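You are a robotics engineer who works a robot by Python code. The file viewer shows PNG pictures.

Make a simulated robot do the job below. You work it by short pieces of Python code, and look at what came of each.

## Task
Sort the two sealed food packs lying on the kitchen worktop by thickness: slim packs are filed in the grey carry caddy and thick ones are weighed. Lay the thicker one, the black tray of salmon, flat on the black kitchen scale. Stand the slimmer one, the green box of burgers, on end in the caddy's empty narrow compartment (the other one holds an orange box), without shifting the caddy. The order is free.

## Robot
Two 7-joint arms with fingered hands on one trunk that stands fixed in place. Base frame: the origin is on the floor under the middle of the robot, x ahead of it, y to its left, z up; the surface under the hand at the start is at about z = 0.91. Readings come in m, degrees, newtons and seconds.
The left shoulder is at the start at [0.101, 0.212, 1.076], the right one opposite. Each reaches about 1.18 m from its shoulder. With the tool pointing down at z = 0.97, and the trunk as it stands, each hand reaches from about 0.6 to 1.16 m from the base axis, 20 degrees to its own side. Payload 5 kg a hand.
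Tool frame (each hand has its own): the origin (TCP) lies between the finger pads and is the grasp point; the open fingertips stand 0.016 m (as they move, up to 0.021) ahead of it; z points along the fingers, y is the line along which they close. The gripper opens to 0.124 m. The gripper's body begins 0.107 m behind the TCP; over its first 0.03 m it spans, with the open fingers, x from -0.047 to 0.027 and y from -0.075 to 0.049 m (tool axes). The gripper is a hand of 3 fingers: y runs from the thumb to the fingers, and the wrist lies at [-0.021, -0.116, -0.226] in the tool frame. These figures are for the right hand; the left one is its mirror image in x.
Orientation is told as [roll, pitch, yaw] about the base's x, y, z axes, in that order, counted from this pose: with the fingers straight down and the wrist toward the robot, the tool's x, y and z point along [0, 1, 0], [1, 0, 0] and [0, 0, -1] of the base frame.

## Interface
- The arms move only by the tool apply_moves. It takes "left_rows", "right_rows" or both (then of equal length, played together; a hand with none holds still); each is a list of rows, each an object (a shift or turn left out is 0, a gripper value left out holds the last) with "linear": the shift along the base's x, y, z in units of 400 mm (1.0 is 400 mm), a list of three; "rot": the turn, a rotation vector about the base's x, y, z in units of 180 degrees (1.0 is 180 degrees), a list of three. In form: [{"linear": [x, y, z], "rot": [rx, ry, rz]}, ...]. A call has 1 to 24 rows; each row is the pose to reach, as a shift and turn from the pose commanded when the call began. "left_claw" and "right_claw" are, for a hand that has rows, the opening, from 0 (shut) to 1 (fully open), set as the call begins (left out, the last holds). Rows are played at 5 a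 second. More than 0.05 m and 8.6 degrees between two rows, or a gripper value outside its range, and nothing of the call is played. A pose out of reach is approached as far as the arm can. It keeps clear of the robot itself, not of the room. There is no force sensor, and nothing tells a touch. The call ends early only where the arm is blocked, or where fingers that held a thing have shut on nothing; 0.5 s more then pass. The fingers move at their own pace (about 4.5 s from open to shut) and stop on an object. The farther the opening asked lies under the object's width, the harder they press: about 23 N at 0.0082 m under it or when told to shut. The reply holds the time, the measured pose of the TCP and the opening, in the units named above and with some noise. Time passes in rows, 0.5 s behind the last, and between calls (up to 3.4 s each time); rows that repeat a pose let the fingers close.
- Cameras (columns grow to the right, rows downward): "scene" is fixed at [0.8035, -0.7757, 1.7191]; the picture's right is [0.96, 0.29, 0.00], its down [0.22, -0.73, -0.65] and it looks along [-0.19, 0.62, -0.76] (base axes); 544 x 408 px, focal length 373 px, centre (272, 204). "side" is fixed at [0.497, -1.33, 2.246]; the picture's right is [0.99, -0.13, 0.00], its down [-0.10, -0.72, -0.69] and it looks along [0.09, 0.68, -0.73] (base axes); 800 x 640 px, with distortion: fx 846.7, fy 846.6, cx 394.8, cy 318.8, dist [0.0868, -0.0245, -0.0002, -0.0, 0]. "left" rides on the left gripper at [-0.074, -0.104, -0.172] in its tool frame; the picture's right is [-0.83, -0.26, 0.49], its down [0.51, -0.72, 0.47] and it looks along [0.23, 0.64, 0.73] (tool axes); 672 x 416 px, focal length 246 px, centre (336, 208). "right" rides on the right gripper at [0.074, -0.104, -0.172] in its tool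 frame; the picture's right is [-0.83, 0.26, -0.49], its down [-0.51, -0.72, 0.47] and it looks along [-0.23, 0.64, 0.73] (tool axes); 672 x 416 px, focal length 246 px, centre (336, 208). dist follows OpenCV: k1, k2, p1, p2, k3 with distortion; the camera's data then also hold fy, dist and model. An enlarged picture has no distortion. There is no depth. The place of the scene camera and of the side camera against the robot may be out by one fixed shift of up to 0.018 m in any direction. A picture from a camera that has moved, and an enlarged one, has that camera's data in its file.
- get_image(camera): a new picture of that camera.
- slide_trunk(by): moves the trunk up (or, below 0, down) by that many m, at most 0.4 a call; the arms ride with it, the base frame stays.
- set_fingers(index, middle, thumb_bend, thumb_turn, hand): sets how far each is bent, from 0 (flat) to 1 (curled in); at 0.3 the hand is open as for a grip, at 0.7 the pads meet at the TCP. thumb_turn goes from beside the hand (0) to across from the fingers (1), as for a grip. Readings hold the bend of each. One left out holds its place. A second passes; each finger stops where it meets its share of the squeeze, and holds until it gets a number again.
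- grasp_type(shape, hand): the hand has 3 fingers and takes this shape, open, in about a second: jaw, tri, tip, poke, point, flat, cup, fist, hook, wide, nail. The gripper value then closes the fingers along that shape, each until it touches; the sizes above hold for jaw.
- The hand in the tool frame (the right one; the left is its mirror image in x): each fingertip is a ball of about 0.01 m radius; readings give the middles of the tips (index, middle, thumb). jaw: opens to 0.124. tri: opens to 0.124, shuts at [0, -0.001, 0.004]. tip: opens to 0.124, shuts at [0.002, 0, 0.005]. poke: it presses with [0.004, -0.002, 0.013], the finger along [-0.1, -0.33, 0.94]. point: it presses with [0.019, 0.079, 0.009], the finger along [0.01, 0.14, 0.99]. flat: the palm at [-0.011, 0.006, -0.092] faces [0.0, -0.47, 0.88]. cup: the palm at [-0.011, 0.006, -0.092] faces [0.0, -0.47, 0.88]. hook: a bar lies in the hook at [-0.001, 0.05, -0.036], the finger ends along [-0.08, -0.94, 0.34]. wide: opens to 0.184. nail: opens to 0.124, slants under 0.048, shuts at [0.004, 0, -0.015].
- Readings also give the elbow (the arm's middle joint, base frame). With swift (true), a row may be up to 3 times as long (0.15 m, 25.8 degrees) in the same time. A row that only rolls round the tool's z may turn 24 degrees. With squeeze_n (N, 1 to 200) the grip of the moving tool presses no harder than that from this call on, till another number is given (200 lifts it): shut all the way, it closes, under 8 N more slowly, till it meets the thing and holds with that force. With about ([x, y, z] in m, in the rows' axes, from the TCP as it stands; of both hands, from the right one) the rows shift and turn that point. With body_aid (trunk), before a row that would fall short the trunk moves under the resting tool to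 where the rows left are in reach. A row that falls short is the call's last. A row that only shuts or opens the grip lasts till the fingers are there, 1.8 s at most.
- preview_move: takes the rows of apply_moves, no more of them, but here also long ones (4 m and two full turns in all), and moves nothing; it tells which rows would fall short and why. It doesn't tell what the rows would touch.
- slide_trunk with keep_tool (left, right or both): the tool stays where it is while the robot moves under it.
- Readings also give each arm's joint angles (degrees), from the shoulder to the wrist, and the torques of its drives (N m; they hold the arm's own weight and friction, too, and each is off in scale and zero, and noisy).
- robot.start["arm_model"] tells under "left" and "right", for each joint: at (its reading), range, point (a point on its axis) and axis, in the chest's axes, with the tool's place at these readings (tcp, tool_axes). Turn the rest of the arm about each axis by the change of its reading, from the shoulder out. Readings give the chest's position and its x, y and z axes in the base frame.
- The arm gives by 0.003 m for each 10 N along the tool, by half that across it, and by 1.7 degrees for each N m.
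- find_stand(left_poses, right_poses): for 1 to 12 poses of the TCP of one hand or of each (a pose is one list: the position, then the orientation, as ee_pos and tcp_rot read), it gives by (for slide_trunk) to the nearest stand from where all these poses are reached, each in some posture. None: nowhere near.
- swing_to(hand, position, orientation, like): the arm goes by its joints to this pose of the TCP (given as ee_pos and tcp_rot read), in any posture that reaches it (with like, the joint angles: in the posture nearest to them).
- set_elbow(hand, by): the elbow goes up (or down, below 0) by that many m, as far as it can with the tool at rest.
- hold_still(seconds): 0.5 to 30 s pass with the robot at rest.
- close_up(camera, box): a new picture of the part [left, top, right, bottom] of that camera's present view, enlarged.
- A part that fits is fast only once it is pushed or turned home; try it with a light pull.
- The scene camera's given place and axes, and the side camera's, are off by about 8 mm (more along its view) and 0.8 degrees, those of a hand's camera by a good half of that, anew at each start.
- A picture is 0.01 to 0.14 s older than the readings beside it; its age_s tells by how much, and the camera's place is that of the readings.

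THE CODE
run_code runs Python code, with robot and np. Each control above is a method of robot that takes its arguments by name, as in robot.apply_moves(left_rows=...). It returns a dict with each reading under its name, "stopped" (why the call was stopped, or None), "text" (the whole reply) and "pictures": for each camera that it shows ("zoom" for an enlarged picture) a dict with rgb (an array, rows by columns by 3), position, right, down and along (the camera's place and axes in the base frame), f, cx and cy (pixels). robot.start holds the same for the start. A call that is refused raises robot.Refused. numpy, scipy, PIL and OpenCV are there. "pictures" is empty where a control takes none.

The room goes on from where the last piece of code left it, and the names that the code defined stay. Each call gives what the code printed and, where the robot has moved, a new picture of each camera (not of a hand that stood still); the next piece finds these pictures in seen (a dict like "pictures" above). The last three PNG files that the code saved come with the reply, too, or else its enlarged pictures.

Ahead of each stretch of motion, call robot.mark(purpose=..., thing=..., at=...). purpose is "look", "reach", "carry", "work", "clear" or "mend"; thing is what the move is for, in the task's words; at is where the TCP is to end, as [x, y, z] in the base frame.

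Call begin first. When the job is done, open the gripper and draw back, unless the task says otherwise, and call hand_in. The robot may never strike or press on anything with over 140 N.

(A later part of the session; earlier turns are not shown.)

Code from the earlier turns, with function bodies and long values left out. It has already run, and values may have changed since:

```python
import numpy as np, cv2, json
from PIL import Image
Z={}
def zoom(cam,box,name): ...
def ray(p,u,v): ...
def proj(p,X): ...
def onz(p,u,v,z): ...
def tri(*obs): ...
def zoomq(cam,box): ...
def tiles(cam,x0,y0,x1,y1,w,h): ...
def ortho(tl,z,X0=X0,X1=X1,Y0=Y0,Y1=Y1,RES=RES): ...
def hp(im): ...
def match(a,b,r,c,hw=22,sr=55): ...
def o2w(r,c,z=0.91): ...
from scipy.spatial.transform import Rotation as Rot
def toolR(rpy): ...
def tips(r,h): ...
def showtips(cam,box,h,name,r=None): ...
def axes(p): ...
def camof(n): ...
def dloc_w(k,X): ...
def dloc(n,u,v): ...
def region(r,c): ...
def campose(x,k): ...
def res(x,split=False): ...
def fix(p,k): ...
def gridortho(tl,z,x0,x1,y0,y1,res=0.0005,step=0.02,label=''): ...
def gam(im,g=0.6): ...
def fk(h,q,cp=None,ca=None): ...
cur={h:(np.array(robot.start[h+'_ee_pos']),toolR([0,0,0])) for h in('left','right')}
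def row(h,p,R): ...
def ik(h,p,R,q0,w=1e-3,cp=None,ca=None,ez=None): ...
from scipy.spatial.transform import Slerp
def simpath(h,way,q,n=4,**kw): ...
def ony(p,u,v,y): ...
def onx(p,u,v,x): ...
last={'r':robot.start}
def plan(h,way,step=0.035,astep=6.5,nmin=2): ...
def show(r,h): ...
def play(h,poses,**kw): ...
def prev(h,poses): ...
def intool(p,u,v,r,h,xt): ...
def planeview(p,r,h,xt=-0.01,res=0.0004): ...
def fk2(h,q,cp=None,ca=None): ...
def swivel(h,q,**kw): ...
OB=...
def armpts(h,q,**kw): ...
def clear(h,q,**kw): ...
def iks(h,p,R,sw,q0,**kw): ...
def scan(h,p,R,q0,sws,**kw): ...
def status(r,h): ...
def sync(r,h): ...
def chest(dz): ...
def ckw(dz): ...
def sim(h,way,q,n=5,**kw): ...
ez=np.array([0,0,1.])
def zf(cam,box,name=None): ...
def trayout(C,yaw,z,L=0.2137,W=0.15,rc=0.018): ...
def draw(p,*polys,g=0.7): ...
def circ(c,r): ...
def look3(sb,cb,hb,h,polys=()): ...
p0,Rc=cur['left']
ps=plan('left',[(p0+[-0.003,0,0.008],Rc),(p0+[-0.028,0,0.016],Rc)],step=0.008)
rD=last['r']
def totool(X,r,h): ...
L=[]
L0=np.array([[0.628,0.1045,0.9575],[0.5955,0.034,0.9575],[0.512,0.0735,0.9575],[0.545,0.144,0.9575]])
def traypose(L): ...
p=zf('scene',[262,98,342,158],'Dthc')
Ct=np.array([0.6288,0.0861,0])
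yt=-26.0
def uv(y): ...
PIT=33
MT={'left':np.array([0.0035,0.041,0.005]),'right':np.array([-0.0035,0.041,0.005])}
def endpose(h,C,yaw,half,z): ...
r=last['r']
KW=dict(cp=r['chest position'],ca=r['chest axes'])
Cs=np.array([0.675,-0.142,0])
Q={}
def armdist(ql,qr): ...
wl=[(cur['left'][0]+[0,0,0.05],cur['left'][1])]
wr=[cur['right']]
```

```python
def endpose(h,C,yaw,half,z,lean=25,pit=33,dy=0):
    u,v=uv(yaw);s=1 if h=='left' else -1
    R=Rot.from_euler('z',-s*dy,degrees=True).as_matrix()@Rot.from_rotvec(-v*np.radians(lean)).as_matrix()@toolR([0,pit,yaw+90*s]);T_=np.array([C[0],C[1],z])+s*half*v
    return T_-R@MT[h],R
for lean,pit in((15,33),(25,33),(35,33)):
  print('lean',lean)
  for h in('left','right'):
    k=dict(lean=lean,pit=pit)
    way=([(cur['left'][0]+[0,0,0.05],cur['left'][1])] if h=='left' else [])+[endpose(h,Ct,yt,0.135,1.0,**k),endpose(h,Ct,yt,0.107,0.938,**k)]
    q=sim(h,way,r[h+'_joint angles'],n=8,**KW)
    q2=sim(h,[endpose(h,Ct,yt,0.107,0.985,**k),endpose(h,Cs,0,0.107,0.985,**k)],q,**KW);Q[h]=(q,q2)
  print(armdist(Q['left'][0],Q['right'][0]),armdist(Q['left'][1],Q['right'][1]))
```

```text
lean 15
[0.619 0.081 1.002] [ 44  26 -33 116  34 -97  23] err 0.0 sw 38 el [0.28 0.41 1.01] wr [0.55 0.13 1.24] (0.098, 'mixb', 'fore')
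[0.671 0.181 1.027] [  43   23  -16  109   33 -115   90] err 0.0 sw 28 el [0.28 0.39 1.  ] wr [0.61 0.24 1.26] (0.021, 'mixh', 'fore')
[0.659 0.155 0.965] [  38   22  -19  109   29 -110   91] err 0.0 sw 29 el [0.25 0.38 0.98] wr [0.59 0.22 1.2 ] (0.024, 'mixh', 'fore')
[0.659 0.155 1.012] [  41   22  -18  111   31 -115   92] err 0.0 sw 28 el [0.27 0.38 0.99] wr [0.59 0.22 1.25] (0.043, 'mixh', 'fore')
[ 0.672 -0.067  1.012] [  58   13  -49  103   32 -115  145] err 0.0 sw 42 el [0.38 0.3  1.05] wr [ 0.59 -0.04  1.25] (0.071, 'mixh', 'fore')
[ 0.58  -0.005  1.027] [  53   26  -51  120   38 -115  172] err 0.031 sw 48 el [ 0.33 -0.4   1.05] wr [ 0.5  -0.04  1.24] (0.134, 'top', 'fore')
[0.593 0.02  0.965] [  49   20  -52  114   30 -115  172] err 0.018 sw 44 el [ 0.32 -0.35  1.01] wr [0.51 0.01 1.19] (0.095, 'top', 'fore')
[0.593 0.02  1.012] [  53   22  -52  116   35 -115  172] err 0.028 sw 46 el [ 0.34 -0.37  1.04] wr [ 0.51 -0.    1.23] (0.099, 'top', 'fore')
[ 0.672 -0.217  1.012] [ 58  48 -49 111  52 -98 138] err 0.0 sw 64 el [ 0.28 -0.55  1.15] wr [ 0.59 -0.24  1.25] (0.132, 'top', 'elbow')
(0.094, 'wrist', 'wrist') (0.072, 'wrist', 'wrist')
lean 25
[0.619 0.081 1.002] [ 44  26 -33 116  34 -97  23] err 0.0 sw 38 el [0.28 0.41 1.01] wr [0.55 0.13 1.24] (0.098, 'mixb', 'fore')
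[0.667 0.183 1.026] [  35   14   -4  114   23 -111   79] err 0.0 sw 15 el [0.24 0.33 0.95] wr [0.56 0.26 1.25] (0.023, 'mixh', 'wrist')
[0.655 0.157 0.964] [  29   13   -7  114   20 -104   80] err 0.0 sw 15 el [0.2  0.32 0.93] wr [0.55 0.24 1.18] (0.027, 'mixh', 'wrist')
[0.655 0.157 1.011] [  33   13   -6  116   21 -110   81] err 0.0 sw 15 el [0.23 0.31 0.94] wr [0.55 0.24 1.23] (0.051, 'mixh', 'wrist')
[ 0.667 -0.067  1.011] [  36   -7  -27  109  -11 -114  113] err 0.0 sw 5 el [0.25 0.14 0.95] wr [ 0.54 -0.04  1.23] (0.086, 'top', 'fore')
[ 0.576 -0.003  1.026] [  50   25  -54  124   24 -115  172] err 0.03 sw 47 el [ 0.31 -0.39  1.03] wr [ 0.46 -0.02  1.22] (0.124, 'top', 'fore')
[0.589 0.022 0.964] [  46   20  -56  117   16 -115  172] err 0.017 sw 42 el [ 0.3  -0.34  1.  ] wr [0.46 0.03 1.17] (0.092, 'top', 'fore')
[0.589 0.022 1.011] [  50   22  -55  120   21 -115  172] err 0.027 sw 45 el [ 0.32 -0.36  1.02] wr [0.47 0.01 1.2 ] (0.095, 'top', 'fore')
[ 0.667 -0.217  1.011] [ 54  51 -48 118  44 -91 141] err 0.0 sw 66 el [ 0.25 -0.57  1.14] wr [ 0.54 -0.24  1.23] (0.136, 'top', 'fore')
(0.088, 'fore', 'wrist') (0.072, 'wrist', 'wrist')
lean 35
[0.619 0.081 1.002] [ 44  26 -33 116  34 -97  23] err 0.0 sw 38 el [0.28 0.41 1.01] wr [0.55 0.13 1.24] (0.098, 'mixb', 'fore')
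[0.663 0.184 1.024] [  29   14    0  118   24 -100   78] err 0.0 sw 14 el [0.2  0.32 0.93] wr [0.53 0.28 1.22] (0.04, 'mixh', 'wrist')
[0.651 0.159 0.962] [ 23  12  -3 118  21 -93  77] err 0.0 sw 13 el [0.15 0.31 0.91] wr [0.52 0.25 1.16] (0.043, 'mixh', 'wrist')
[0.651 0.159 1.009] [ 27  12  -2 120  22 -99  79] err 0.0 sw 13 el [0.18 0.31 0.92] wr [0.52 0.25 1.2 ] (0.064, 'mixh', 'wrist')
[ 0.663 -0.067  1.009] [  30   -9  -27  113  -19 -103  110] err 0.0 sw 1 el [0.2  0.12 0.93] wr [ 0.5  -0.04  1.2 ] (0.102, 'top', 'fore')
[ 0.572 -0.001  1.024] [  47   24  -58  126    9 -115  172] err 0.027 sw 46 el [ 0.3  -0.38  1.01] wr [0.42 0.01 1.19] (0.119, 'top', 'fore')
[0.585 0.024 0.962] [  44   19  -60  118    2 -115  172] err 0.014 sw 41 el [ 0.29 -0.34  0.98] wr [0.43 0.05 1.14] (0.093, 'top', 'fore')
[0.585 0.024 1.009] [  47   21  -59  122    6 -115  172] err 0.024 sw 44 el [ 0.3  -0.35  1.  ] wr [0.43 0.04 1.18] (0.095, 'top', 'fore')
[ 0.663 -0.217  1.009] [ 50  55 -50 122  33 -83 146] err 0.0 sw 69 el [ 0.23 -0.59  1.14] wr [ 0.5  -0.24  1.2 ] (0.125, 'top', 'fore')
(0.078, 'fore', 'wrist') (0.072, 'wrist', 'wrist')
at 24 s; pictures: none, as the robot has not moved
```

```python
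def farpose(C,yaw,uu,z,ytip=0.052,pit=27):
    u,v=uv(yaw);R=toolR([0,pit,yaw]);T_=np.array([C[0],C[1],z])+uu*u
    return T_-R@np.array([0.005,ytip,0.005]),R
def nearpose(C,yaw,uu,z,th=(0,-0.044,0.003),mi=(-0.016,0.044,0.005),sl=42,vv=0):
    u,v=uv(yaw);th=np.array(th);mi=np.array(mi)
    e1=(mi-th)/np.linalg.norm(mi-th);e3=np.array([0,0,1.])-e1*e1[2];e3/=np.linalg.norm(e3);e0=np.cross(e1,e3)
    a=np.sin(np.radians(sl))*u-np.cos(np.radians(sl))*ez
    R=np.stack([np.cross(v,a),v,a],1)@np.stack([e0,e1,e3],1).T
    return np.array([C[0],C[1],z])-uu*u+vv*v-R@(th+mi)/2,R
ql1=sim('left',[farpose(Ct,yt,0.09,0.94)],r['left_joint angles'],n=8,**KW)
ql2=sim('left',[farpose(Ct,yt,0.078,0.98),farpose(Cs,0,0.078,0.98),farpose(Cs,0,0.078,0.957)],ql1,**KW)
for sl in (42,50):
    qr1=sim('right',[nearpose(Ct,yt,0.13,1.02,sl=sl),nearpose(Ct,yt,0.079,0.941,sl=sl)],r['right_joint angles'],n=12,**KW)
    qr2=sim('right',[nearpose(Ct,yt,0.079,0.98,sl=sl),nearpose(Cs,0,0.079,0.98,sl=sl),nearpose(Cs,0,0.079,0.958,sl=sl)],qr1,**KW)
    print(armdist(ql1,qr1),armdist(ql2,qr2))
wl=[farpose(Ct,yt,0.09,0.94),farpose(Ct,yt,0.078,0.94),farpose(Ct,yt,0.078,0.98),farpose(Cs,0,0.078,0.98),farpose(Cs,0,0.078,0.957)]
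wr=[nearpose(Ct,yt,0.13,1.02),nearpose(Ct,yt,0.079,0.941),nearpose(Ct,yt,0.079,0.98),nearpose(Cs,0,0.079,0.98),nearpose(Cs,0,0.079,0.958)]
print(robot.preview_move(left_rows=[row('left',*p) for p in wl],right_rows=[row('right',*p) for p in wr])['text'])
```

```text
[0.668 0.061 0.968] [  55   18  -38   93   40 -107   16] err 0.0 sw 38 el [0.36 0.34 1.05] wr [0.68 0.08 1.22] (0.043, 'blend', 'wrist')
[0.657 0.067 1.008] [  57   19  -37   97   42 -111   17] err 0.0 sw 38 el [0.37 0.34 1.06] wr [0.67 0.09 1.26] (0.046, 'blend', 'wrist')
[ 0.709 -0.147  1.008] [  64   -3  -42   75   27 -109   44] err 0.0 sw 31 el [0.41 0.16 1.09] wr [ 0.71 -0.13  1.26] (0.041, 'blend', 'wrist')
[ 0.709 -0.147  0.985] [  63   -3  -43   74   26 -107   44] err 0.0 sw 31 el [0.41 0.16 1.09] wr [ 0.71 -0.13  1.24] (0.088, 'blend', 'fore')
[0.504 0.145 1.018] [ 63  18 -78 128  13 -90   2] err 0.0 sw 58 el [ 0.39 -0.33  1.08] wr [0.35 0.09 1.21] (0.111, 'top', 'elbow')
[0.549 0.123 0.939] [ 60  23 -80 120  10 -78   1] err 0.0 sw 60 el [ 0.36 -0.37  1.06] wr [0.39 0.07 1.13] (0.111, 'top', 'fore')
[0.549 0.123 0.978] [ 62  22 -78 123  13 -81   1] err 0.0 sw 61 el [ 0.38 -0.36  1.08] wr [0.39 0.07 1.17] (0.115, 'top', 'fore')
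[ 0.587 -0.144  0.978] [ 71  64 -82 125  58 -34 -47] err 0.0 sw 89 el [ 0.23 -0.63  1.25] wr [ 0.47 -0.26  1.17] (0.146, 'top', 'fore')
[ 0.587 -0.144  0.956] [ 70  63 -83 124  56 -32 -47] err 0.0 sw 89 el [ 0.23 -0.62  1.24] wr [ 0.47 -0.26  1.15] (0.175, 'top', 'wrist')
(0.057, 'fore', 'wrist') (0.128, 'fore', 'wrist')
[0.504 0.145 1.017] [ 62  17 -82 128   4 -93   0] err 0.0 sw 59 el [ 0.39 -0.32  1.07] wr [0.32 0.1  1.19] (0.11, 'top', 'elbow')
[0.55  0.123 0.938] [ 60  22 -84 120   1 -80   1] err 0.0 sw 61 el [ 0.36 -0.36  1.06] wr [0.37 0.08 1.11] (0.107, 'top', 'fore')
[0.55  0.123 0.977] [ 62  22 -82 123   4 -83   0] err 0.0 sw 61 el [ 0.38 -0.35  1.08] wr [0.37 0.08 1.15] (0.11, 'top', 'fore')
[ 0.588 -0.144  0.977] [ 75  65 -90 127  39 -28 -35] err 0.0 sw 93 el [ 0.23 -0.63  1.26] wr [ 0.44 -0.26  1.15] (0.141, 'top', 'fore')
[ 0.588 -0.144  0.955] [ 73  64 -90 126  36 -26 -34] err 0.0 sw 93 el [ 0.23 -0.63  1.25] wr [ 0.44 -0.26  1.13] (0.158, 'top', 'wrist')
(0.065, 'fore', 'wrist') (0.148, 'fore', 'wrist')
every row is in reach
left fingertips at the last pose, as now bent (base frame): [[0.796, -0.156, 0.95], [0.786, -0.131, 0.946], [0.646, -0.121, 1.021]]
right fingertips at the last pose, as now bent (base frame): [[0.573, -0.075, 0.939], [0.591, -0.07, 0.954], [0.599, -0.214, 0.961]]
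at 24 s; pictures: scene, side
```

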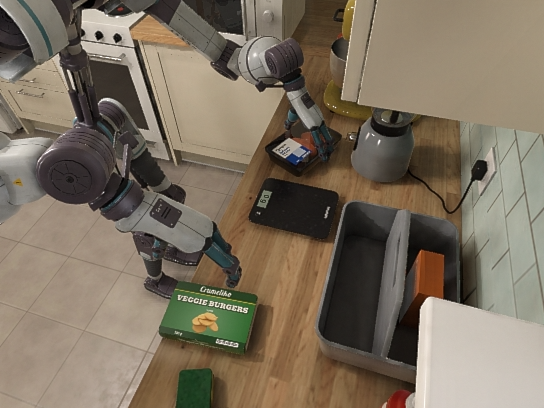

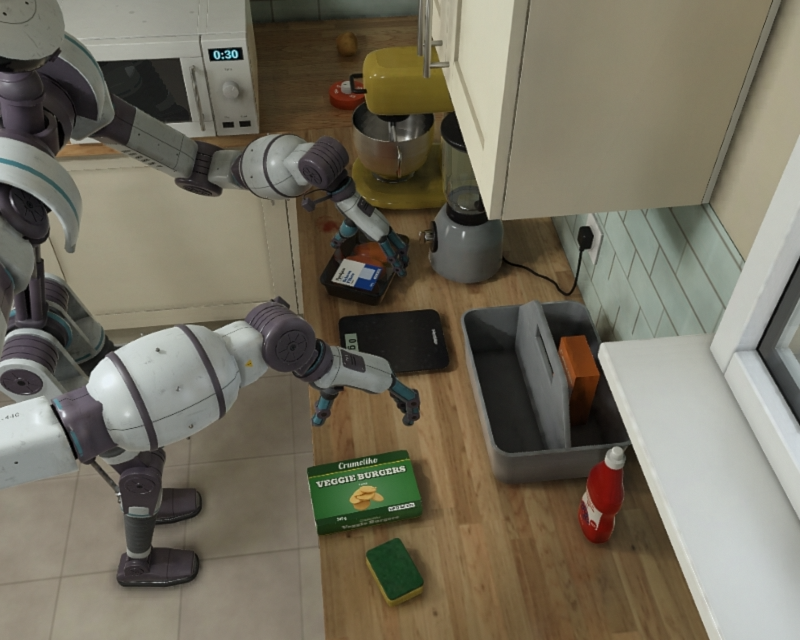

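```python
def handpts(h,p,R,yt_=0.072):
    s=1 if h=='right' else -1
    L=[((0.009,yt_,0.004),0.011,'itip'),((-0.016,yt_,0.005),0.011,'mtip'),((0,-yt_,0.003),0.011,'ttip'),
       ((0.01,0.75*yt_+0.012,-0.017),0.012,'iDIP'),((0.011,0.45*yt_+0.024,-0.045),0.013,'iPIP'),((-0.018,0.85*yt_+0.02,-0.018),0.012,'mDIP'),((-0.022,0.5*yt_+0.042,-0.055),0.014,'mPIP'),
       ((0.005,0.038,-0.093),0.02,'iMCP'),((-0.022,0.04,-0.1),0.02,'mMCP'),((0,-0.8*yt_-0.006,-0.024),0.013,'tIP'),((0.005,-0.4*yt_-0.024,-0.065),0.018,'tMCP'),((0.005,-0.038,-0.1),0.023,'tbase'),
       ((-0.01,0.0,-0.12),0.033,'palm'),((-0.012,-0.04,-0.145),0.035,'palm2'),((-0.02,-0.075,-0.175),0.045,'cuff'),((0.074,-0.104,-0.172),0.028,'cam')]
    return [(np.array(p)+R@(np.array(a)*[s,1,1]),rr,n) for a,rr,n in L]
def boxdist(X,C,Rb,half):
    d=np.abs((X-C)@Rb)-half;return np.linalg.norm(np.maximum(d,0))+min(d.max(),0)
def Rz(a): return Rot.from_euler('z',a,degrees=True).as_matrix()
def pairdist(A,B): return min((round(float(np.linalg.norm(a[0]-b[0])-a[1]-b[1]),3),a[2],b[2]) for a in A for b in B)
def tobox(A,C,Rb,half): return min((round(float(boxdist(a[0],np.array(C),Rb,np.array(half))-a[1]),3),a[2]) for a in A)
def toobs(A,keys=None): return min(tobox(A,(np.array(lo)+hi)/2,np.eye(3),(np.array(hi)-lo)/2)+(k,) for k,(lo,hi) in OB.items() if keys is None or k in keys)
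OB['scale']=([0.553,-0.226,0.9],[0.771,-0.058,0.929])
pe,Re=nearpose(Ct,yt,0.108,0.942)
sl_=Slerp([0,1],Rot.from_matrix([cur['right'][1],Re]))
psR=plan('right',[([0.515,-0.05,1.025],sl_(0.8).as_matrix()),(pe+[-0.02,-0.025,0.025],Re),(pe,Re)],step=0.045)
N=len(psR);print(N)
psL=[]
for i in range(1,N+1):
    a=np.sin(np.pi/2*min(1,i/7));b=np.sin(np.pi/2*min(1,i/12));c=min(1,i/3)
    psL.append(farpose(Ct,yt,0.083+0.007*c,0.940,ytip=0.087-0.035*b,pit=7+20*a))
    R=toolR([0,7+20*a,-21.6+(yt+21.6)*a]);T_=psL[-1][0]+psL[-1][1]@np.array([0.005,0.087-0.035*b,0.005]);psL[-1]=(T_-R@np.array([0.005,0.087-0.035*b,0.005]),R)
def simboth(psL,psR,r,yl,yr,tray=None):
    ql=np.array(r['left_joint angles']);qr=np.array(r['right_joint angles'])
    for i,(a,b) in enumerate(zip(psL,psR)):
        ql,e1,_=ik('left',a[0],a[1],ql,**KW);qr,e2,_=ik('right',b[0],b[1],qr,**KW)
        HL=handpts('left',*a,yl(i));HR=handpts('right',*b,yr(i))
        print(i,np.round(a[0],3),np.round(b[0],3),round(e1+e2,3),pairdist(HL+armpts('left',ql,**KW),HR+armpts('right',qr,**KW)),toobs(HL+armpts('left',ql,**KW),[k for k in OB if k not in('top','scale')]),toobs(HR+armpts('right',qr,**KW)),tobox(HR,*tray) if tray else '')
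simboth(psL,psR,r,lambda i:max(0.052,0.087-0.003*i),lambda i:max(0.044,0.072-0.0027*i),(Ct+0.933*ez,Rz(yt),[0.075,0.107,0.0245]))
print(cur['left'][0])
def prev2(psL,psR):
    t=robot.preview_move(left_rows=[row('left',*p) for p in psL],right_rows=[row('right',*p) for p in psR])['text'];print(t);return t.startswith('every row')
prev2(psL,psR)
```

```text
17
0 [0.63  0.075 0.961] [ 0.566 -0.481  1.143] 0.0 (0.42, 'cam', 'cam') (0.045, 'mPIP', 'blend') (0.18, 'mtip', 'caddy') (0.453, 'itip')
1 [0.638 0.072 0.966] [ 0.561 -0.447  1.136] 0.0 (0.385, 'cam', 'cam') (0.036, 'mPIP', 'blend') (0.183, 'mtip', 'caddy') (0.414, 'itip')
2 [0.646 0.07  0.969] [ 0.555 -0.404  1.126] 0.0 (0.349, 'cam', 'cam') (0.028, 'mPIP', 'blend') (0.186, 'mtip', 'caddy') (0.366, 'itip')
3 [0.651 0.068 0.971] [ 0.549 -0.361  1.116] 0.0 (0.296, 'cam', 'iMCP') (0.024, 'mPIP', 'blend') (0.188, 'ttip', 'top') (0.32, 'itip')
4 [0.656 0.067 0.972] [ 0.543 -0.318  1.105] 0.0 (0.243, 'cam', 'iMCP') (0.02, 'mPIP', 'blend') (0.172, 'itip', 'scale') (0.275, 'itip')
5 [0.659 0.066 0.972] [ 0.538 -0.275  1.093] 0.0 (0.196, 'cam', 'iMCP') (0.017, 'mPIP', 'blend') (0.151, 'itip', 'scale') (0.233, 'itip')
6 [0.662 0.064 0.971] [ 0.533 -0.232  1.081] 0.0 (0.154, 'cam', 'iMCP') (0.016, 'mPIP', 'blend') (0.138, 'itip', 'scale') (0.195, 'itip')
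7 [0.664 0.063 0.97 ] [ 0.528 -0.189  1.068] 0.0 (0.115, 'cam', 'mPIP') (0.015, 'mPIP', 'blend') (0.124, 'itip', 'scale') (0.159, 'itip')
8 [0.666 0.063 0.969] [ 0.524 -0.147  1.056] 0.0 (0.082, 'cam', 'mPIP') (0.014, 'mPIP', 'blend') (0.11, 'itip', 'scale') (0.124, 'itip')
9 [0.667 0.062 0.969] [ 0.52  -0.105  1.042] 0.0 (0.067, 'cam', 'mPIP') (0.014, 'mPIP', 'blend') (0.096, 'itip', 'scale') (0.09, 'itip')
10 [0.668 0.062 0.968] [ 0.516 -0.062  1.029] 0.0 (0.074, 'cam', 'mPIP') (0.015, 'mMCP', 'blend') (0.089, 'itip', 'scale') (0.059, 'itip')
11 [0.668 0.061 0.968] [ 0.512 -0.019  1.015] 0.0 (0.066, 'fore', 'mMCP') (0.015, 'mMCP', 'blend') (0.086, 'itip', 'top') (0.037, 'itip')
12 [0.668 0.061 0.968] [0.508 0.026 1.002] 0.0 (0.04, 'fore', 'mMCP') (0.015, 'mMCP', 'blend') (0.07, 'itip', 'top') (0.024, 'itip')
13 [0.668 0.061 0.968] [0.505 0.069 0.986] 0.0 (0.016, 'fore', 'mMCP') (0.015, 'mMCP', 'blend') (0.053, 'itip', 'top') (0.025, 'mtip')
14 [0.668 0.061 0.968] [0.503 0.106 0.968] 0.0 (-0.002, 'fore', 'mMCP') (0.015, 'mMCP', 'blend') (0.034, 'itip', 'top') (0.029, 'mtip')
15 [0.668 0.061 0.968] [0.515 0.128 0.949] 0.0 (-0.008, 'fore', 'mMCP') (0.015, 'mMCP', 'blend') (0.015, 'itip', 'top') (0.027, 'mtip')
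16 [0.668 0.061 0.968] [0.523 0.136 0.94 ] 0.0 (-0.007, 'fore', 'mMCP') (0.015, 'mMCP', 'blend') (0.006, 'itip', 'top') (0.022, 'mtip')
[0.6193 0.0808 0.9515]
every row is in reach
left fingertips at the last pose, as now bent (base frame): [[0.742, 0.016, 0.933], [0.744, 0.042, 0.929], [0.623, 0.113, 1.004]]
right fingertips at the last pose, as now bent (base frame): [[0.54, 0.203, 0.923], [0.559, 0.2, 0.938], [0.502, 0.067, 0.945]]
at 24 s; pictures: scene, side
```

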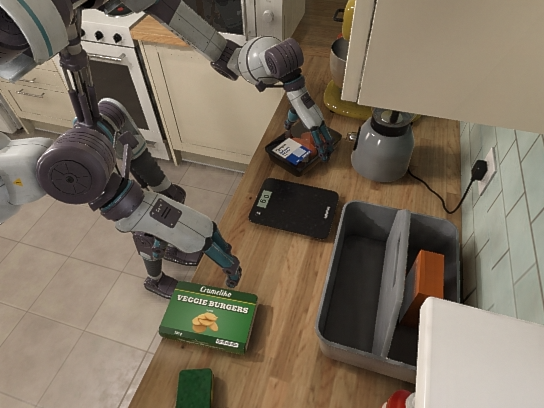

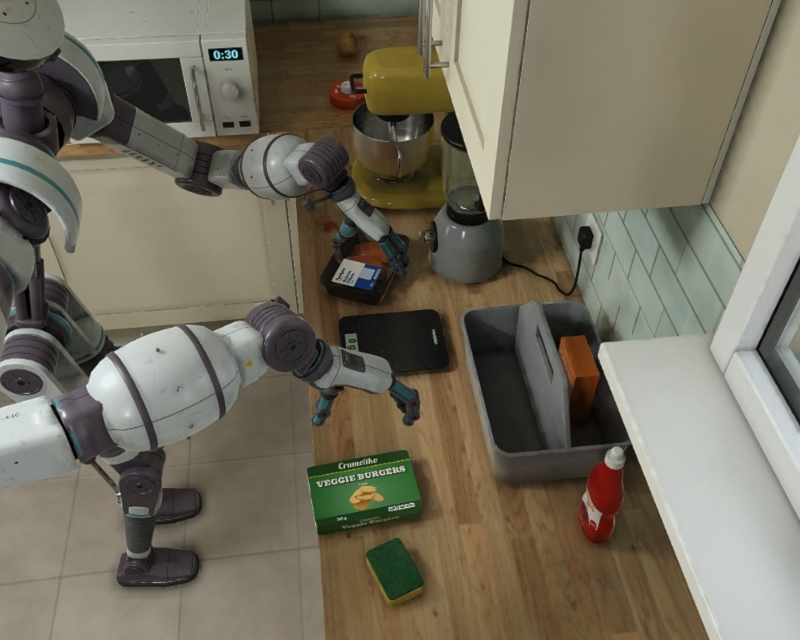

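```python
a=psL[-1]
for sw in (38,50):
  ql=iks('left',a[0],a[1],sw,r['left_joint angles'],**KW);print(sw,fk2('left',ql,**KW)[0][3:6])
  for sl,vv,yy in((42,0,0.044),(50,-0.012,0.044),(50,-0.012,0.036),(55,-0.012,0.036),(50,-0.006,0.028),(50,-0.03,0.06)):
    o=[]
    for uu in (0.105,0.079):
        b=nearpose(Ct,yt,uu,0.942,th=(0,-yy,0.003),mi=(-0.016,yy,0.005),sl=sl,vv=vv)
        HR=handpts('right',*b,yy);o.append(pairdist(handpts('left',*a,0.052)+armpts('left',ql,**KW),HR))
    print(sl,vv,yy,o,'index z',round(HR[0][0][2],4))
```

```text
38 [[0.36   0.3381 1.0484]
 [0.4783 0.2625 1.0877]
 [0.6766 0.081  1.2216]]
42 0 0.044 [(-0.007, 'fore', 'mMCP'), (0.001, 'fore', 'mMCP')] index z 0.9262
50 -0.012 0.044 [(0.006, 'fore', 'mMCP'), (0.011, 'fore', 'mMCP')] index z 0.9237
50 -0.012 0.036 [(0.007, 'fore', 'mMCP'), (0.011, 'fore', 'mMCP')] index z 0.9239
55 -0.012 0.036 [(0.013, 'fore', 'mMCP'), (0.016, 'fore', 'mMCP')] index z 0.9225
50 -0.006 0.028 [(0.006, 'fore', 'mMCP'), (0.009, 'fore', 'mMCP')] index z 0.9241
50 -0.03 0.06 [(0.016, 'fore', 'mMCP'), (0.02, 'fore', 'mMCP')] index z 0.9236
50 [[0.3781 0.3819 1.0923]
 [0.4916 0.2946 1.1198]
 [0.6766 0.081  1.2216]]
42 0 0.044 [(0.034, 'fore', 'mMCP'), (0.037, 'fore', 'mMCP')] index z 0.9262
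50 -0.012 0.044 [(0.048, 'fore', 'mMCP'), (0.051, 'fore', 'mMCP')] index z 0.9237
50 -0.012 0.036 [(0.049, 'fore', 'mMCP'), (0.052, 'fore', 'mMCP')] index z 0.9239
55 -0.012 0.036 [(0.054, 'fore', 'mMCP'), (0.057, 'fore', 'mMCP')] index z 0.9225
50 -0.006 0.028 [(0.047, 'fore', 'mMCP'), (0.05, 'fore', 'mMCP')] index z 0.9241
50 -0.03 0.06 [(0.058, 'fore', 'mMCP'), (0.059, 'fore', 'mMCP')] index z 0.9236
at 24 s; pictures: none, as the robot has not moved
```

```python
scan('left',cur['left'][0],cur['left'][1],r['left_joint angles'],[45,53],**KW)
NK=dict(sl=46,vv=-0.008)
pe,Re=nearpose(Ct,yt,0.108,0.944,**NK)
sl_=Slerp([0,1],Rot.from_matrix([cur['right'][1],Re]))
psR=plan('right',[([0.512,-0.05,1.02],sl_(0.8).as_matrix()),(pe+[-0.017,-0.025,0.02],Re),(pe,Re)],step=0.045)
psL=(psL+[psL[-1]]*5)[:len(psR)]
def play2(psL,psR,**kw):
    r=robot.apply_moves(left_rows=[row('left',*p) for p in psL],right_rows=[row('right',*p) for p in psR],**kw)
    for h,ps in(('left',psL),('right',psR)):
        if r['stopped'] is None: cur[h]=(np.array(ps[-1][0]),ps[-1][1])
        else: sync(r,h)
        show(r,h);status(r,h);print('   cmd',cur[h][0],'tips',tips(r,h).round(4).tolist())
    last['r']=r;return r
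robot.mark(purpose='mend',thing='black tray of salmon (new hold with both hands)',at=[float(a) for a in pe])
r=robot.set_elbow(hand='left',by=0.06);last['r']=r;show(r,'left');status(r,'left')
if r['stopped'] is None and prev2(psL,psR):
    r=play2(psL,psR,left_claw=0.45,right_claw=0.55)
    look3([290,190,440,310],[245,95,365,185],None,'left');
```

```text
sw 45 [ 44  31 -39 114  34 -89  27]     [0.27  0.436 1.02 ] [(0.093, 'mixb', 'fore'), (0.103, 'mixh', 'fore')]
  sw 53 [ 49  35 -47 114  38 -85  33]     [0.287 0.468 1.057] [(0.078, 'mwh', 'elbow'), (0.086, 'mwk', 'elbow')]
t 24.9 stopped None
   ee_pos [0.6203, 0.0808, 0.9534]
   tcp_rot [0.0, 7.5, -21.7]
   opening 0.1539
   shape fingers
   bend [0.18, 0.24, 0.13, 1.0]
   fingertips [[-0.009, 0.0921, -0.0057], [0.0153, 0.0842, 0.0014], [0.0263, -0.0731, -0.0026]]
   joint angles [48.3, 34.4, -45.3, 114.2, 37.3, -86.4, 31.1]
   joint torques [34.08, 4.35, 10.48, 6.84, 0.02, 1.26, -0.13]
   elbow [0.2881, 0.4606, 1.0508]
   chest [0.0003, 0.0008, 1.3651] [0.9811, 0.0001, -0.1936]
   swivel 51.5 clear [(0.083, 'mwh', 'elbow'), (0.087, 'mixb', 'fore')]
every row is in reach
left fingertips at the last pose, as now bent (base frame): [[0.741, 0.016, 0.932], [0.743, 0.043, 0.929], [0.623, 0.113, 1.004]]
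right fingertips at the last pose, as now bent (base frame): [[0.538, 0.195, 0.923], [0.556, 0.193, 0.94], [0.499, 0.06, 0.947]]
t 28.8 stopped None
   ee_pos [0.6689, 0.0611, 0.9689]
   tcp_rot [0.2, 26.8, -26.1]
   opening 0.0827
   shape wide
   bend [0.44, 0.43, 0.44, 0.99]
   fingertips [[-0.0081, 0.0501, 0.0056], [0.0147, 0.0505, 0.004], [0.0, -0.052, 0.004]]
   joint angles [61.7, 24.4, -49.5, 93.6, 49.2, -100.2, 22.1]
   joint torques [44.12, -0.55, 11.77, 6.86, 0.1, 1.08, -0.22]
   elbow [0.3803, 0.3829, 1.0926]
   chest [0.0006, -0.0002, 1.3664] [0.9804, 0.0001, -0.197]
   swivel 50.6 clear [(0.035, 'mixb', 'fore'), (0.042, 'mixh', 'fore')]
   cmd [0.6679 0.0615 0.9681] tips [[0.7032, 0.0353, 0.9413], [0.7143, 0.0553, 0.9426], [0.6256, 0.0823, 0.9888]]
t 28.8 stopped None
   ee_pos [0.5201, 0.1284, 0.9398]
   tcp_rot [-45.6, 6.6, 72.1]
   opening 0.0694
   shape jaw
   bend [0.48, 0.48, 0.47, 1.0]
   fingertips [[0.0085, 0.0439, 0.0047], [-0.0147, 0.0439, 0.0054], [0.0006, -0.0456, 0.0037]]
   joint angles [52.1, 20.4, -76.9, 123.2, 1.2, -82.7, -4.4]
   joint torques [26.79, -2.1, 11.08, 12.07, -0.92, 0.78, -0.09]
   elbow [0.3268, -0.3468, 1.0175]
   chest [0.0006, -0.0002, 1.3664] [0.9804, 0.0001, -0.197]
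   swivel 52.0 clear [(0.108, 'top', 'fore'), (0.155, 'scale', 'fore')]
   cmd [0.5201 0.1285 0.9411] tips [[0.5307, 0.1697, 0.9255], [0.5472, 0.1663, 0.9414], [0.5082, 0.0843, 0.942]]
at 29 s; pictures: scene, right, left, side, a.png, b.png
```

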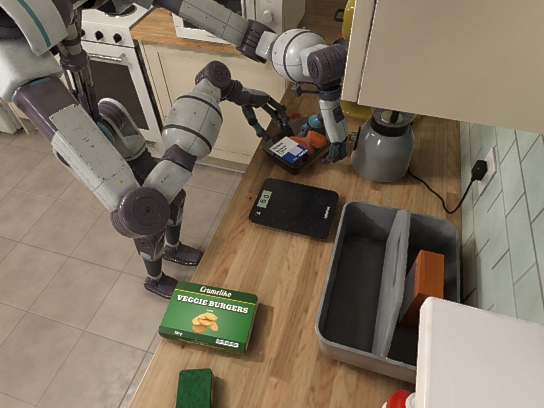

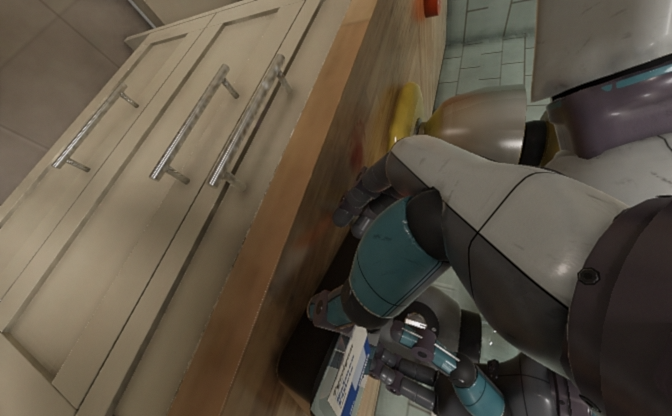

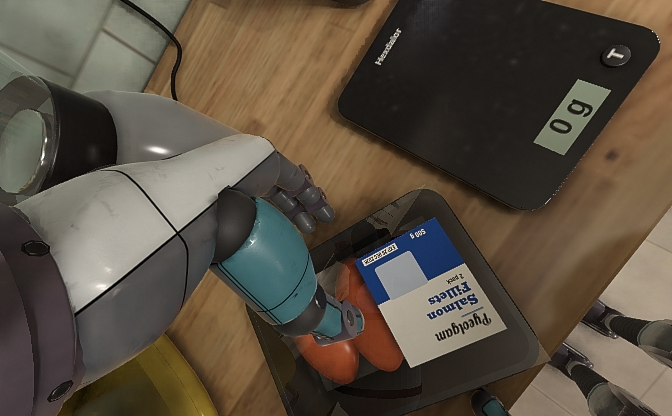

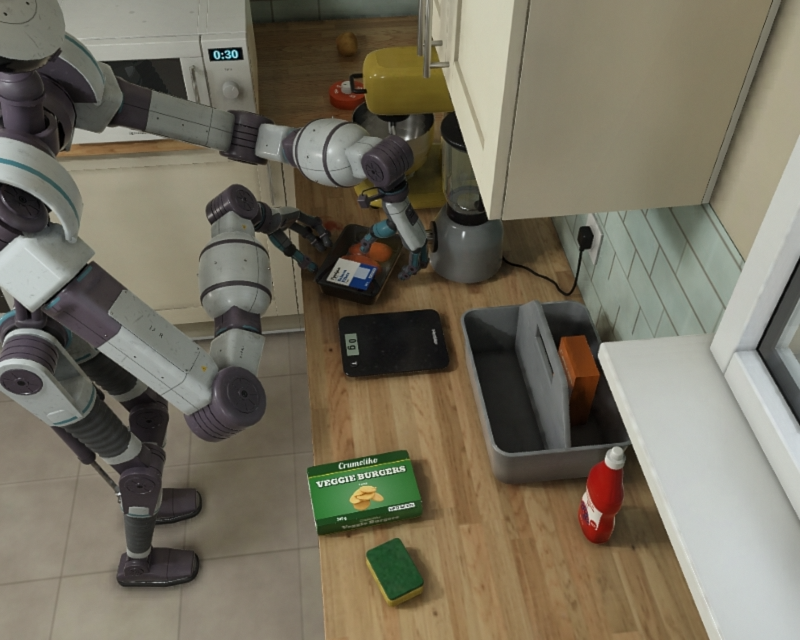

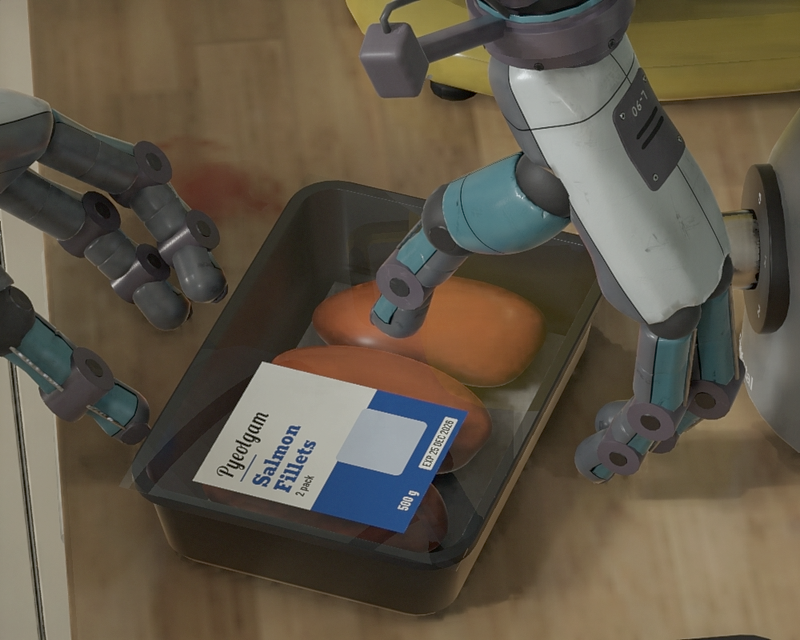

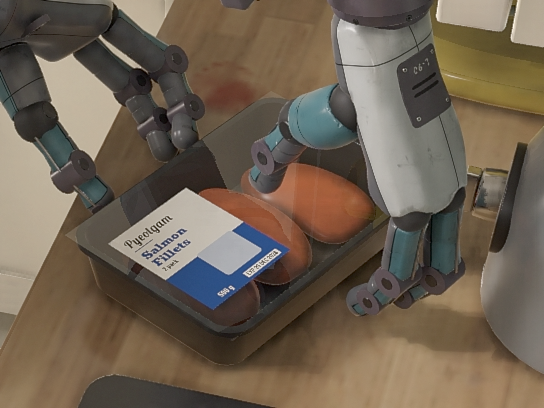

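```python
La=[onz(Z['a'],*p,0.9575) for p in[(467,411),(405,533),(192,481),(262,362)]]
Lb=[onz(Z['b'],*p,0.9575) for p in[(287,252),(209,310),(108,243),(185,188)]]
pl_=fix(seen['left'],'left')
Lc=[onz(pl_,*p,0.9575) for p in[(354,259),(435,218),(507,330),(409,368)]]
for L in(La,Lb,Lc): C_,R_=traypose(L)
C_,R_=traypose((np.array(La)+Lb+Lc)/3)
for h in('left','right'): print(h,(tips(r,h)-C_)@R_)
p=zf('right',[240,160,440,416],'c');Image.fromarray(gam(p['rgb'],0.5)).save('c.png')
```

```text
tray top centre [0.618  0.09   0.9575] rpy [  0.       0.     -26.0691]
tray top centre [0.6185 0.0884 0.9575] rpy [  0.       0.     -27.6352]
tray top centre [0.6186 0.0871 0.9575] rpy [  0.      0.    -27.274]
tray top centre [0.6184 0.0885 0.9575] rpy [  0.       0.     -26.9906]
left [[ 0.0997 -0.0089 -0.0162]
 [ 0.1005  0.0139 -0.0149]
 [ 0.0092 -0.0023  0.0313]]
right [[-0.115   0.0325 -0.032 ]
 [-0.0987  0.037  -0.0161]
 [-0.0963 -0.0538 -0.0155]]
at 29 s; pictures: c.png
```

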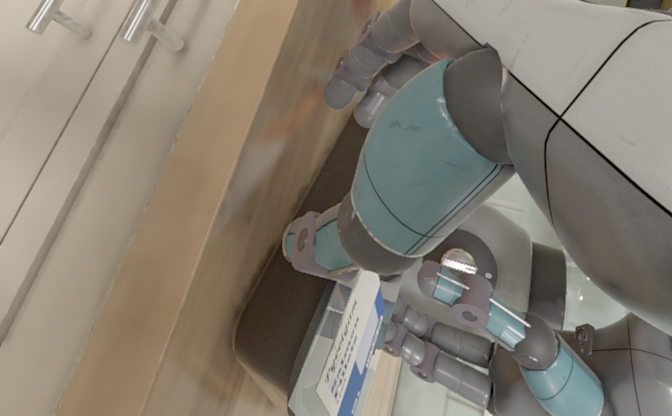

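```python
Ct=np.array([C_[0],C_[1],0]);yt=-27.0;ut,vt=uv(yt)
def moved(pose,d,yaw=0,c=None):
    p,R=pose;c=p if c is None else np.array(c);M=Rz(yaw);return (c+M@(p-c)+np.array(d),M@R)
def ease(n): 
    v=np.minimum(1,np.minimum(np.arange(n)+0.8,n-np.arange(n)-0.3)/2.3);return np.cumsum(v)/v.sum()
psL=[moved(cur['left'],-0.0237*ut*t-0.002*ez*min(1,2*t)-0.001*vt*t,1.5*t) for t in ease(5)]
psR=[moved(cur['right'],0.021*ut*t-0.0015*ez*min(1,2*t)+0.002*vt*t,-1.5*t) for t in ease(5)]
robot.mark(purpose='reach',thing='black tray of salmon',at=[float(a) for a in psL[-1][0]])
r=play2(psL,psR)
for h in('left','right'): print(h,(tips(r,h)-C_)@R_)
look3([290,190,440,310],[245,95,365,185],[240,130,600,416],'left',[trayout(Ct,yt,0.9575)]);
```

```text
t 30.3 stopped None
   ee_pos [0.6498, 0.0709, 0.967]
   tcp_rot [0.0, 26.4, -24.9]
   opening 0.0849
   shape wide
   bend [0.42, 0.41, 0.43, 0.99]
   fingertips [[-0.0089, 0.0539, 0.0052], [0.0152, 0.0535, 0.0058], [0.0, -0.052, 0.004]]
   joint angles [59.8, 26.2, -48.7, 97.5, 49.1, -100.9, 24.5]
   joint torques [40.23, 1.65, 10.45, 7.47, 0.84, -0.76, -0.32]
   elbow [0.3651, 0.3995, 1.0883]
   chest [0.0006, -0.0001, 1.3664] [0.9804, 0.0, -0.1971]
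   swivel 50.6 clear [(0.042, 'mixb', 'fore'), (0.047, 'mixh', 'fore')]
   cmd [0.6463 0.0713 0.9661] tips [[0.6877, 0.0435, 0.9384], [0.6973, 0.0656, 0.938], [0.6059, 0.0913, 0.9865]]
t 30.3 stopped None
   ee_pos [0.537, 0.1225, 0.9394]
   tcp_rot [-45.3, 6.6, 71.2]
   opening 0.0682
   shape jaw
   bend [0.48, 0.48, 0.5, 0.99]
   fingertips [[0.0085, 0.0439, 0.0047], [-0.0147, 0.0439, 0.0054], [0.0015, -0.0456, 0.003]]
   joint angles [52.4, 20.9, -75.7, 121.9, 2.0, -81.6, -4.4]
   joint torques [31.4, 1.79, 14.6, 9.62, -2.67, 0.24, -0.42]
   elbow [0.3297, -0.3505, 1.0217]
   chest [0.0006, -0.0001, 1.3664] [0.9804, 0.0, -0.1971]
   swivel 52.5 clear [(0.104, 'top', 'fore'), (0.149, 'scale', 'fore')]
   cmd [0.5397 0.1208 0.9396] tips [[0.5482, 0.1636, 0.9251], [0.5647, 0.1599, 0.941], [0.5233, 0.0789, 0.9415]]
left [[ 0.0822 -0.0087 -0.0191]
 [ 0.0807  0.0154 -0.0195]
 [-0.0123 -0.0032  0.029 ]]
right [[-0.0966  0.0351 -0.0324]
 [-0.0802  0.0393 -0.0165]
 [-0.0804 -0.0517 -0.016 ]]
at 30 s; pictures: scene, right, left, side, a.png, b.png, c.png
```

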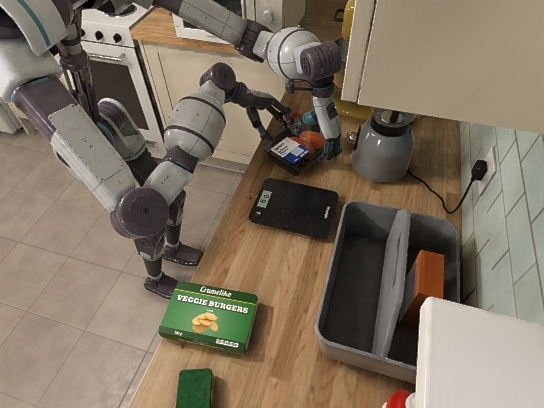

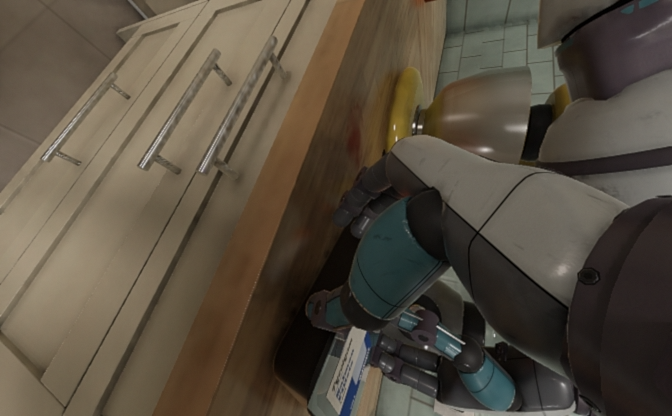

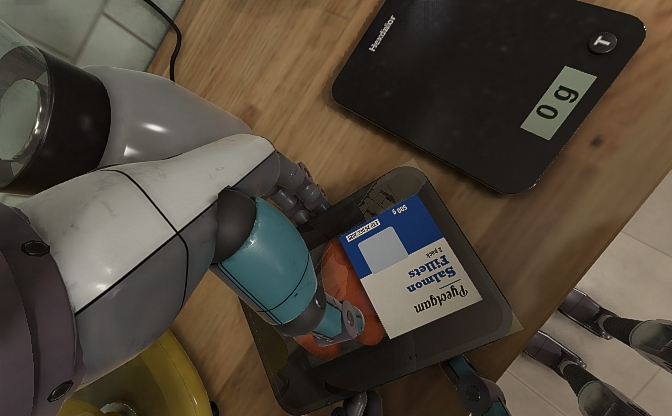

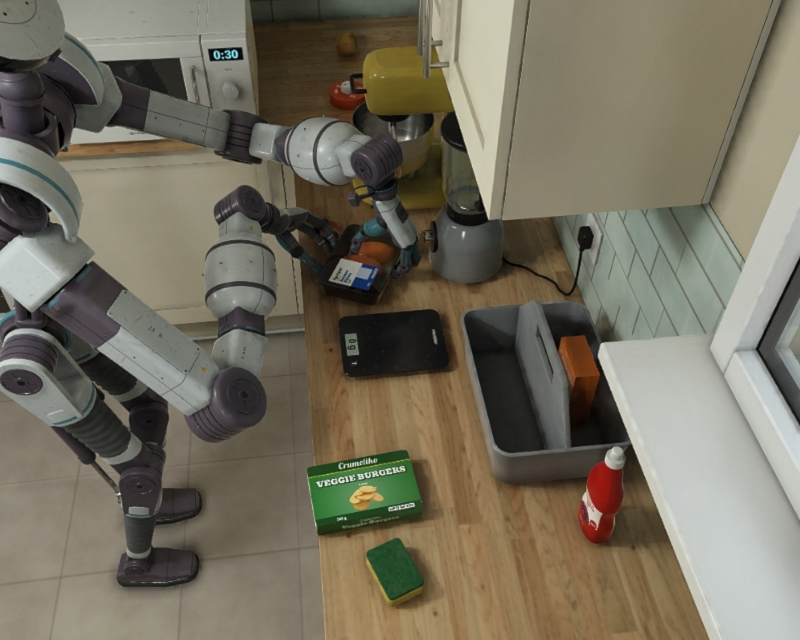

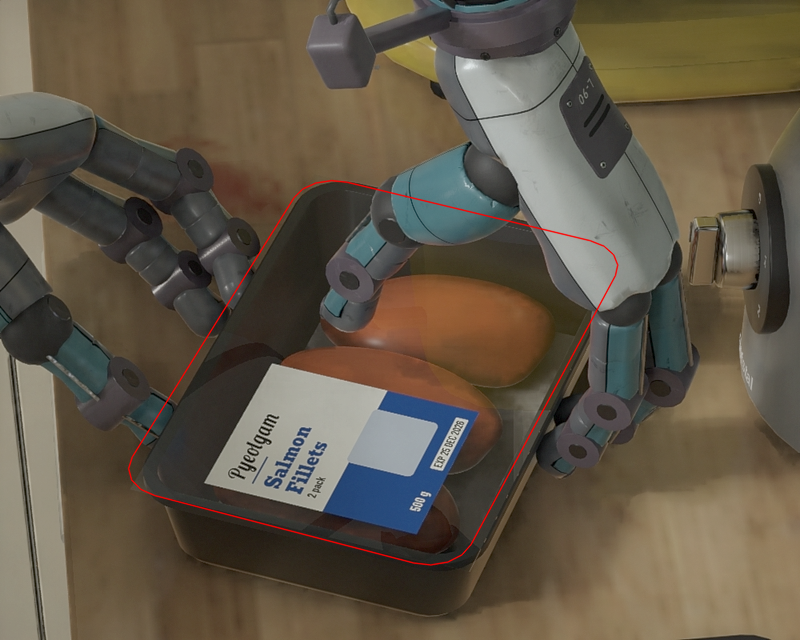

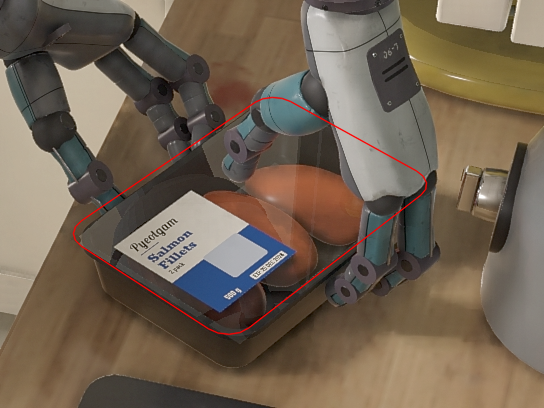

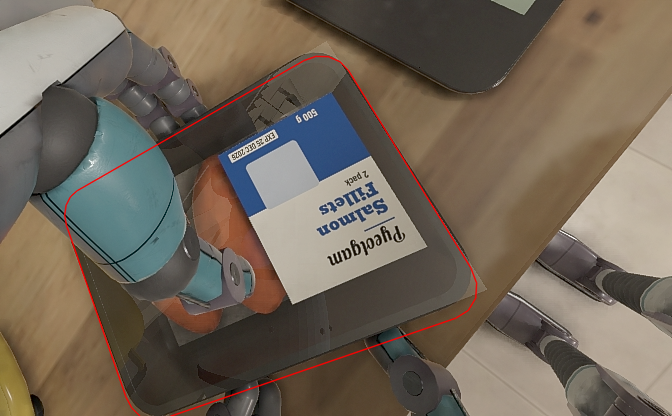

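```python
hold0={h:cur[h] for h in cur}
d=0.04*ez
psL=[moved(cur['left'],d*t) for t in ease(6)];psR=[moved(cur['right'],d*t) for t in ease(6)]
robot.mark(purpose='carry',thing='black tray of salmon',at=[0.705,-0.145,0.985])
r=play2(psL,psR)
look3([290,175,440,295],[245,85,365,175],[240,130,600,416],'left',[trayout(Ct+0.003*ut,yt,0.9975)]);
```

```text
t 32.1 stopped None
   ee_pos [0.6514, 0.0708, 1.0081]
   tcp_rot [-0.1, 26.2, -25.0]
   opening 0.082
   shape wide
   bend [0.43, 0.43, 0.43, 0.99]
   fingertips [[-0.0091, 0.051, 0.0045], [0.0159, 0.0512, 0.0042], [0.0, -0.052, 0.004]]
   joint angles [64.3, 27.7, -50.8, 98.8, 53.5, -101.9, 27.1]
   joint torques [40.62, 2.49, 10.92, 7.77, 1.89, -2.23, -0.38]
   elbow [0.383, 0.4136, 1.1149]
   chest [0.0008, 0.0, 1.3666] [0.9805, 0.0, -0.1964]
   swivel 53.6 clear [(0.035, 'mixh', 'fore'), (0.047, 'mixb', 'fore')]
   cmd [0.6463 0.0713 1.0061] tips [[0.6872, 0.044, 0.9816], [0.6981, 0.0666, 0.9817], [0.6075, 0.0913, 1.0275]]
t 32.1 stopped None
   ee_pos [0.5364, 0.1227, 0.9782]
   tcp_rot [-45.0, 6.5, 70.9]
   opening 0.0689
   shape jaw
   bend [0.48, 0.48, 0.48, 1.0]
   fingertips [[0.0085, 0.0439, 0.0047], [-0.0162, 0.0428, 0.0055], [0.0009, -0.0446, 0.0037]]
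   joint angles [54.4, 19.9, -73.7, 124.4, 5.1, -85.8, -5.5]
   joint torques [35.25, 3.5, 18.06, 7.19, -4.31, -0.12, -0.89]
   elbow [0.342, -0.3426, 1.0325]
   chest [0.0008, 0.0, 1.3666] [0.9805, 0.0, -0.1964]
   swivel 52.3 clear [(0.117, 'top', 'fore'), (0.154, 'scale', 'fore')]
   cmd [0.5397 0.1208 0.9796] tips [[0.5478, 0.1638, 0.964], [0.5651, 0.1587, 0.9809], [0.5237, 0.0798, 0.98]]
at 32 s; pictures: scene, right, left, side, a.png, b.png, c.png
```

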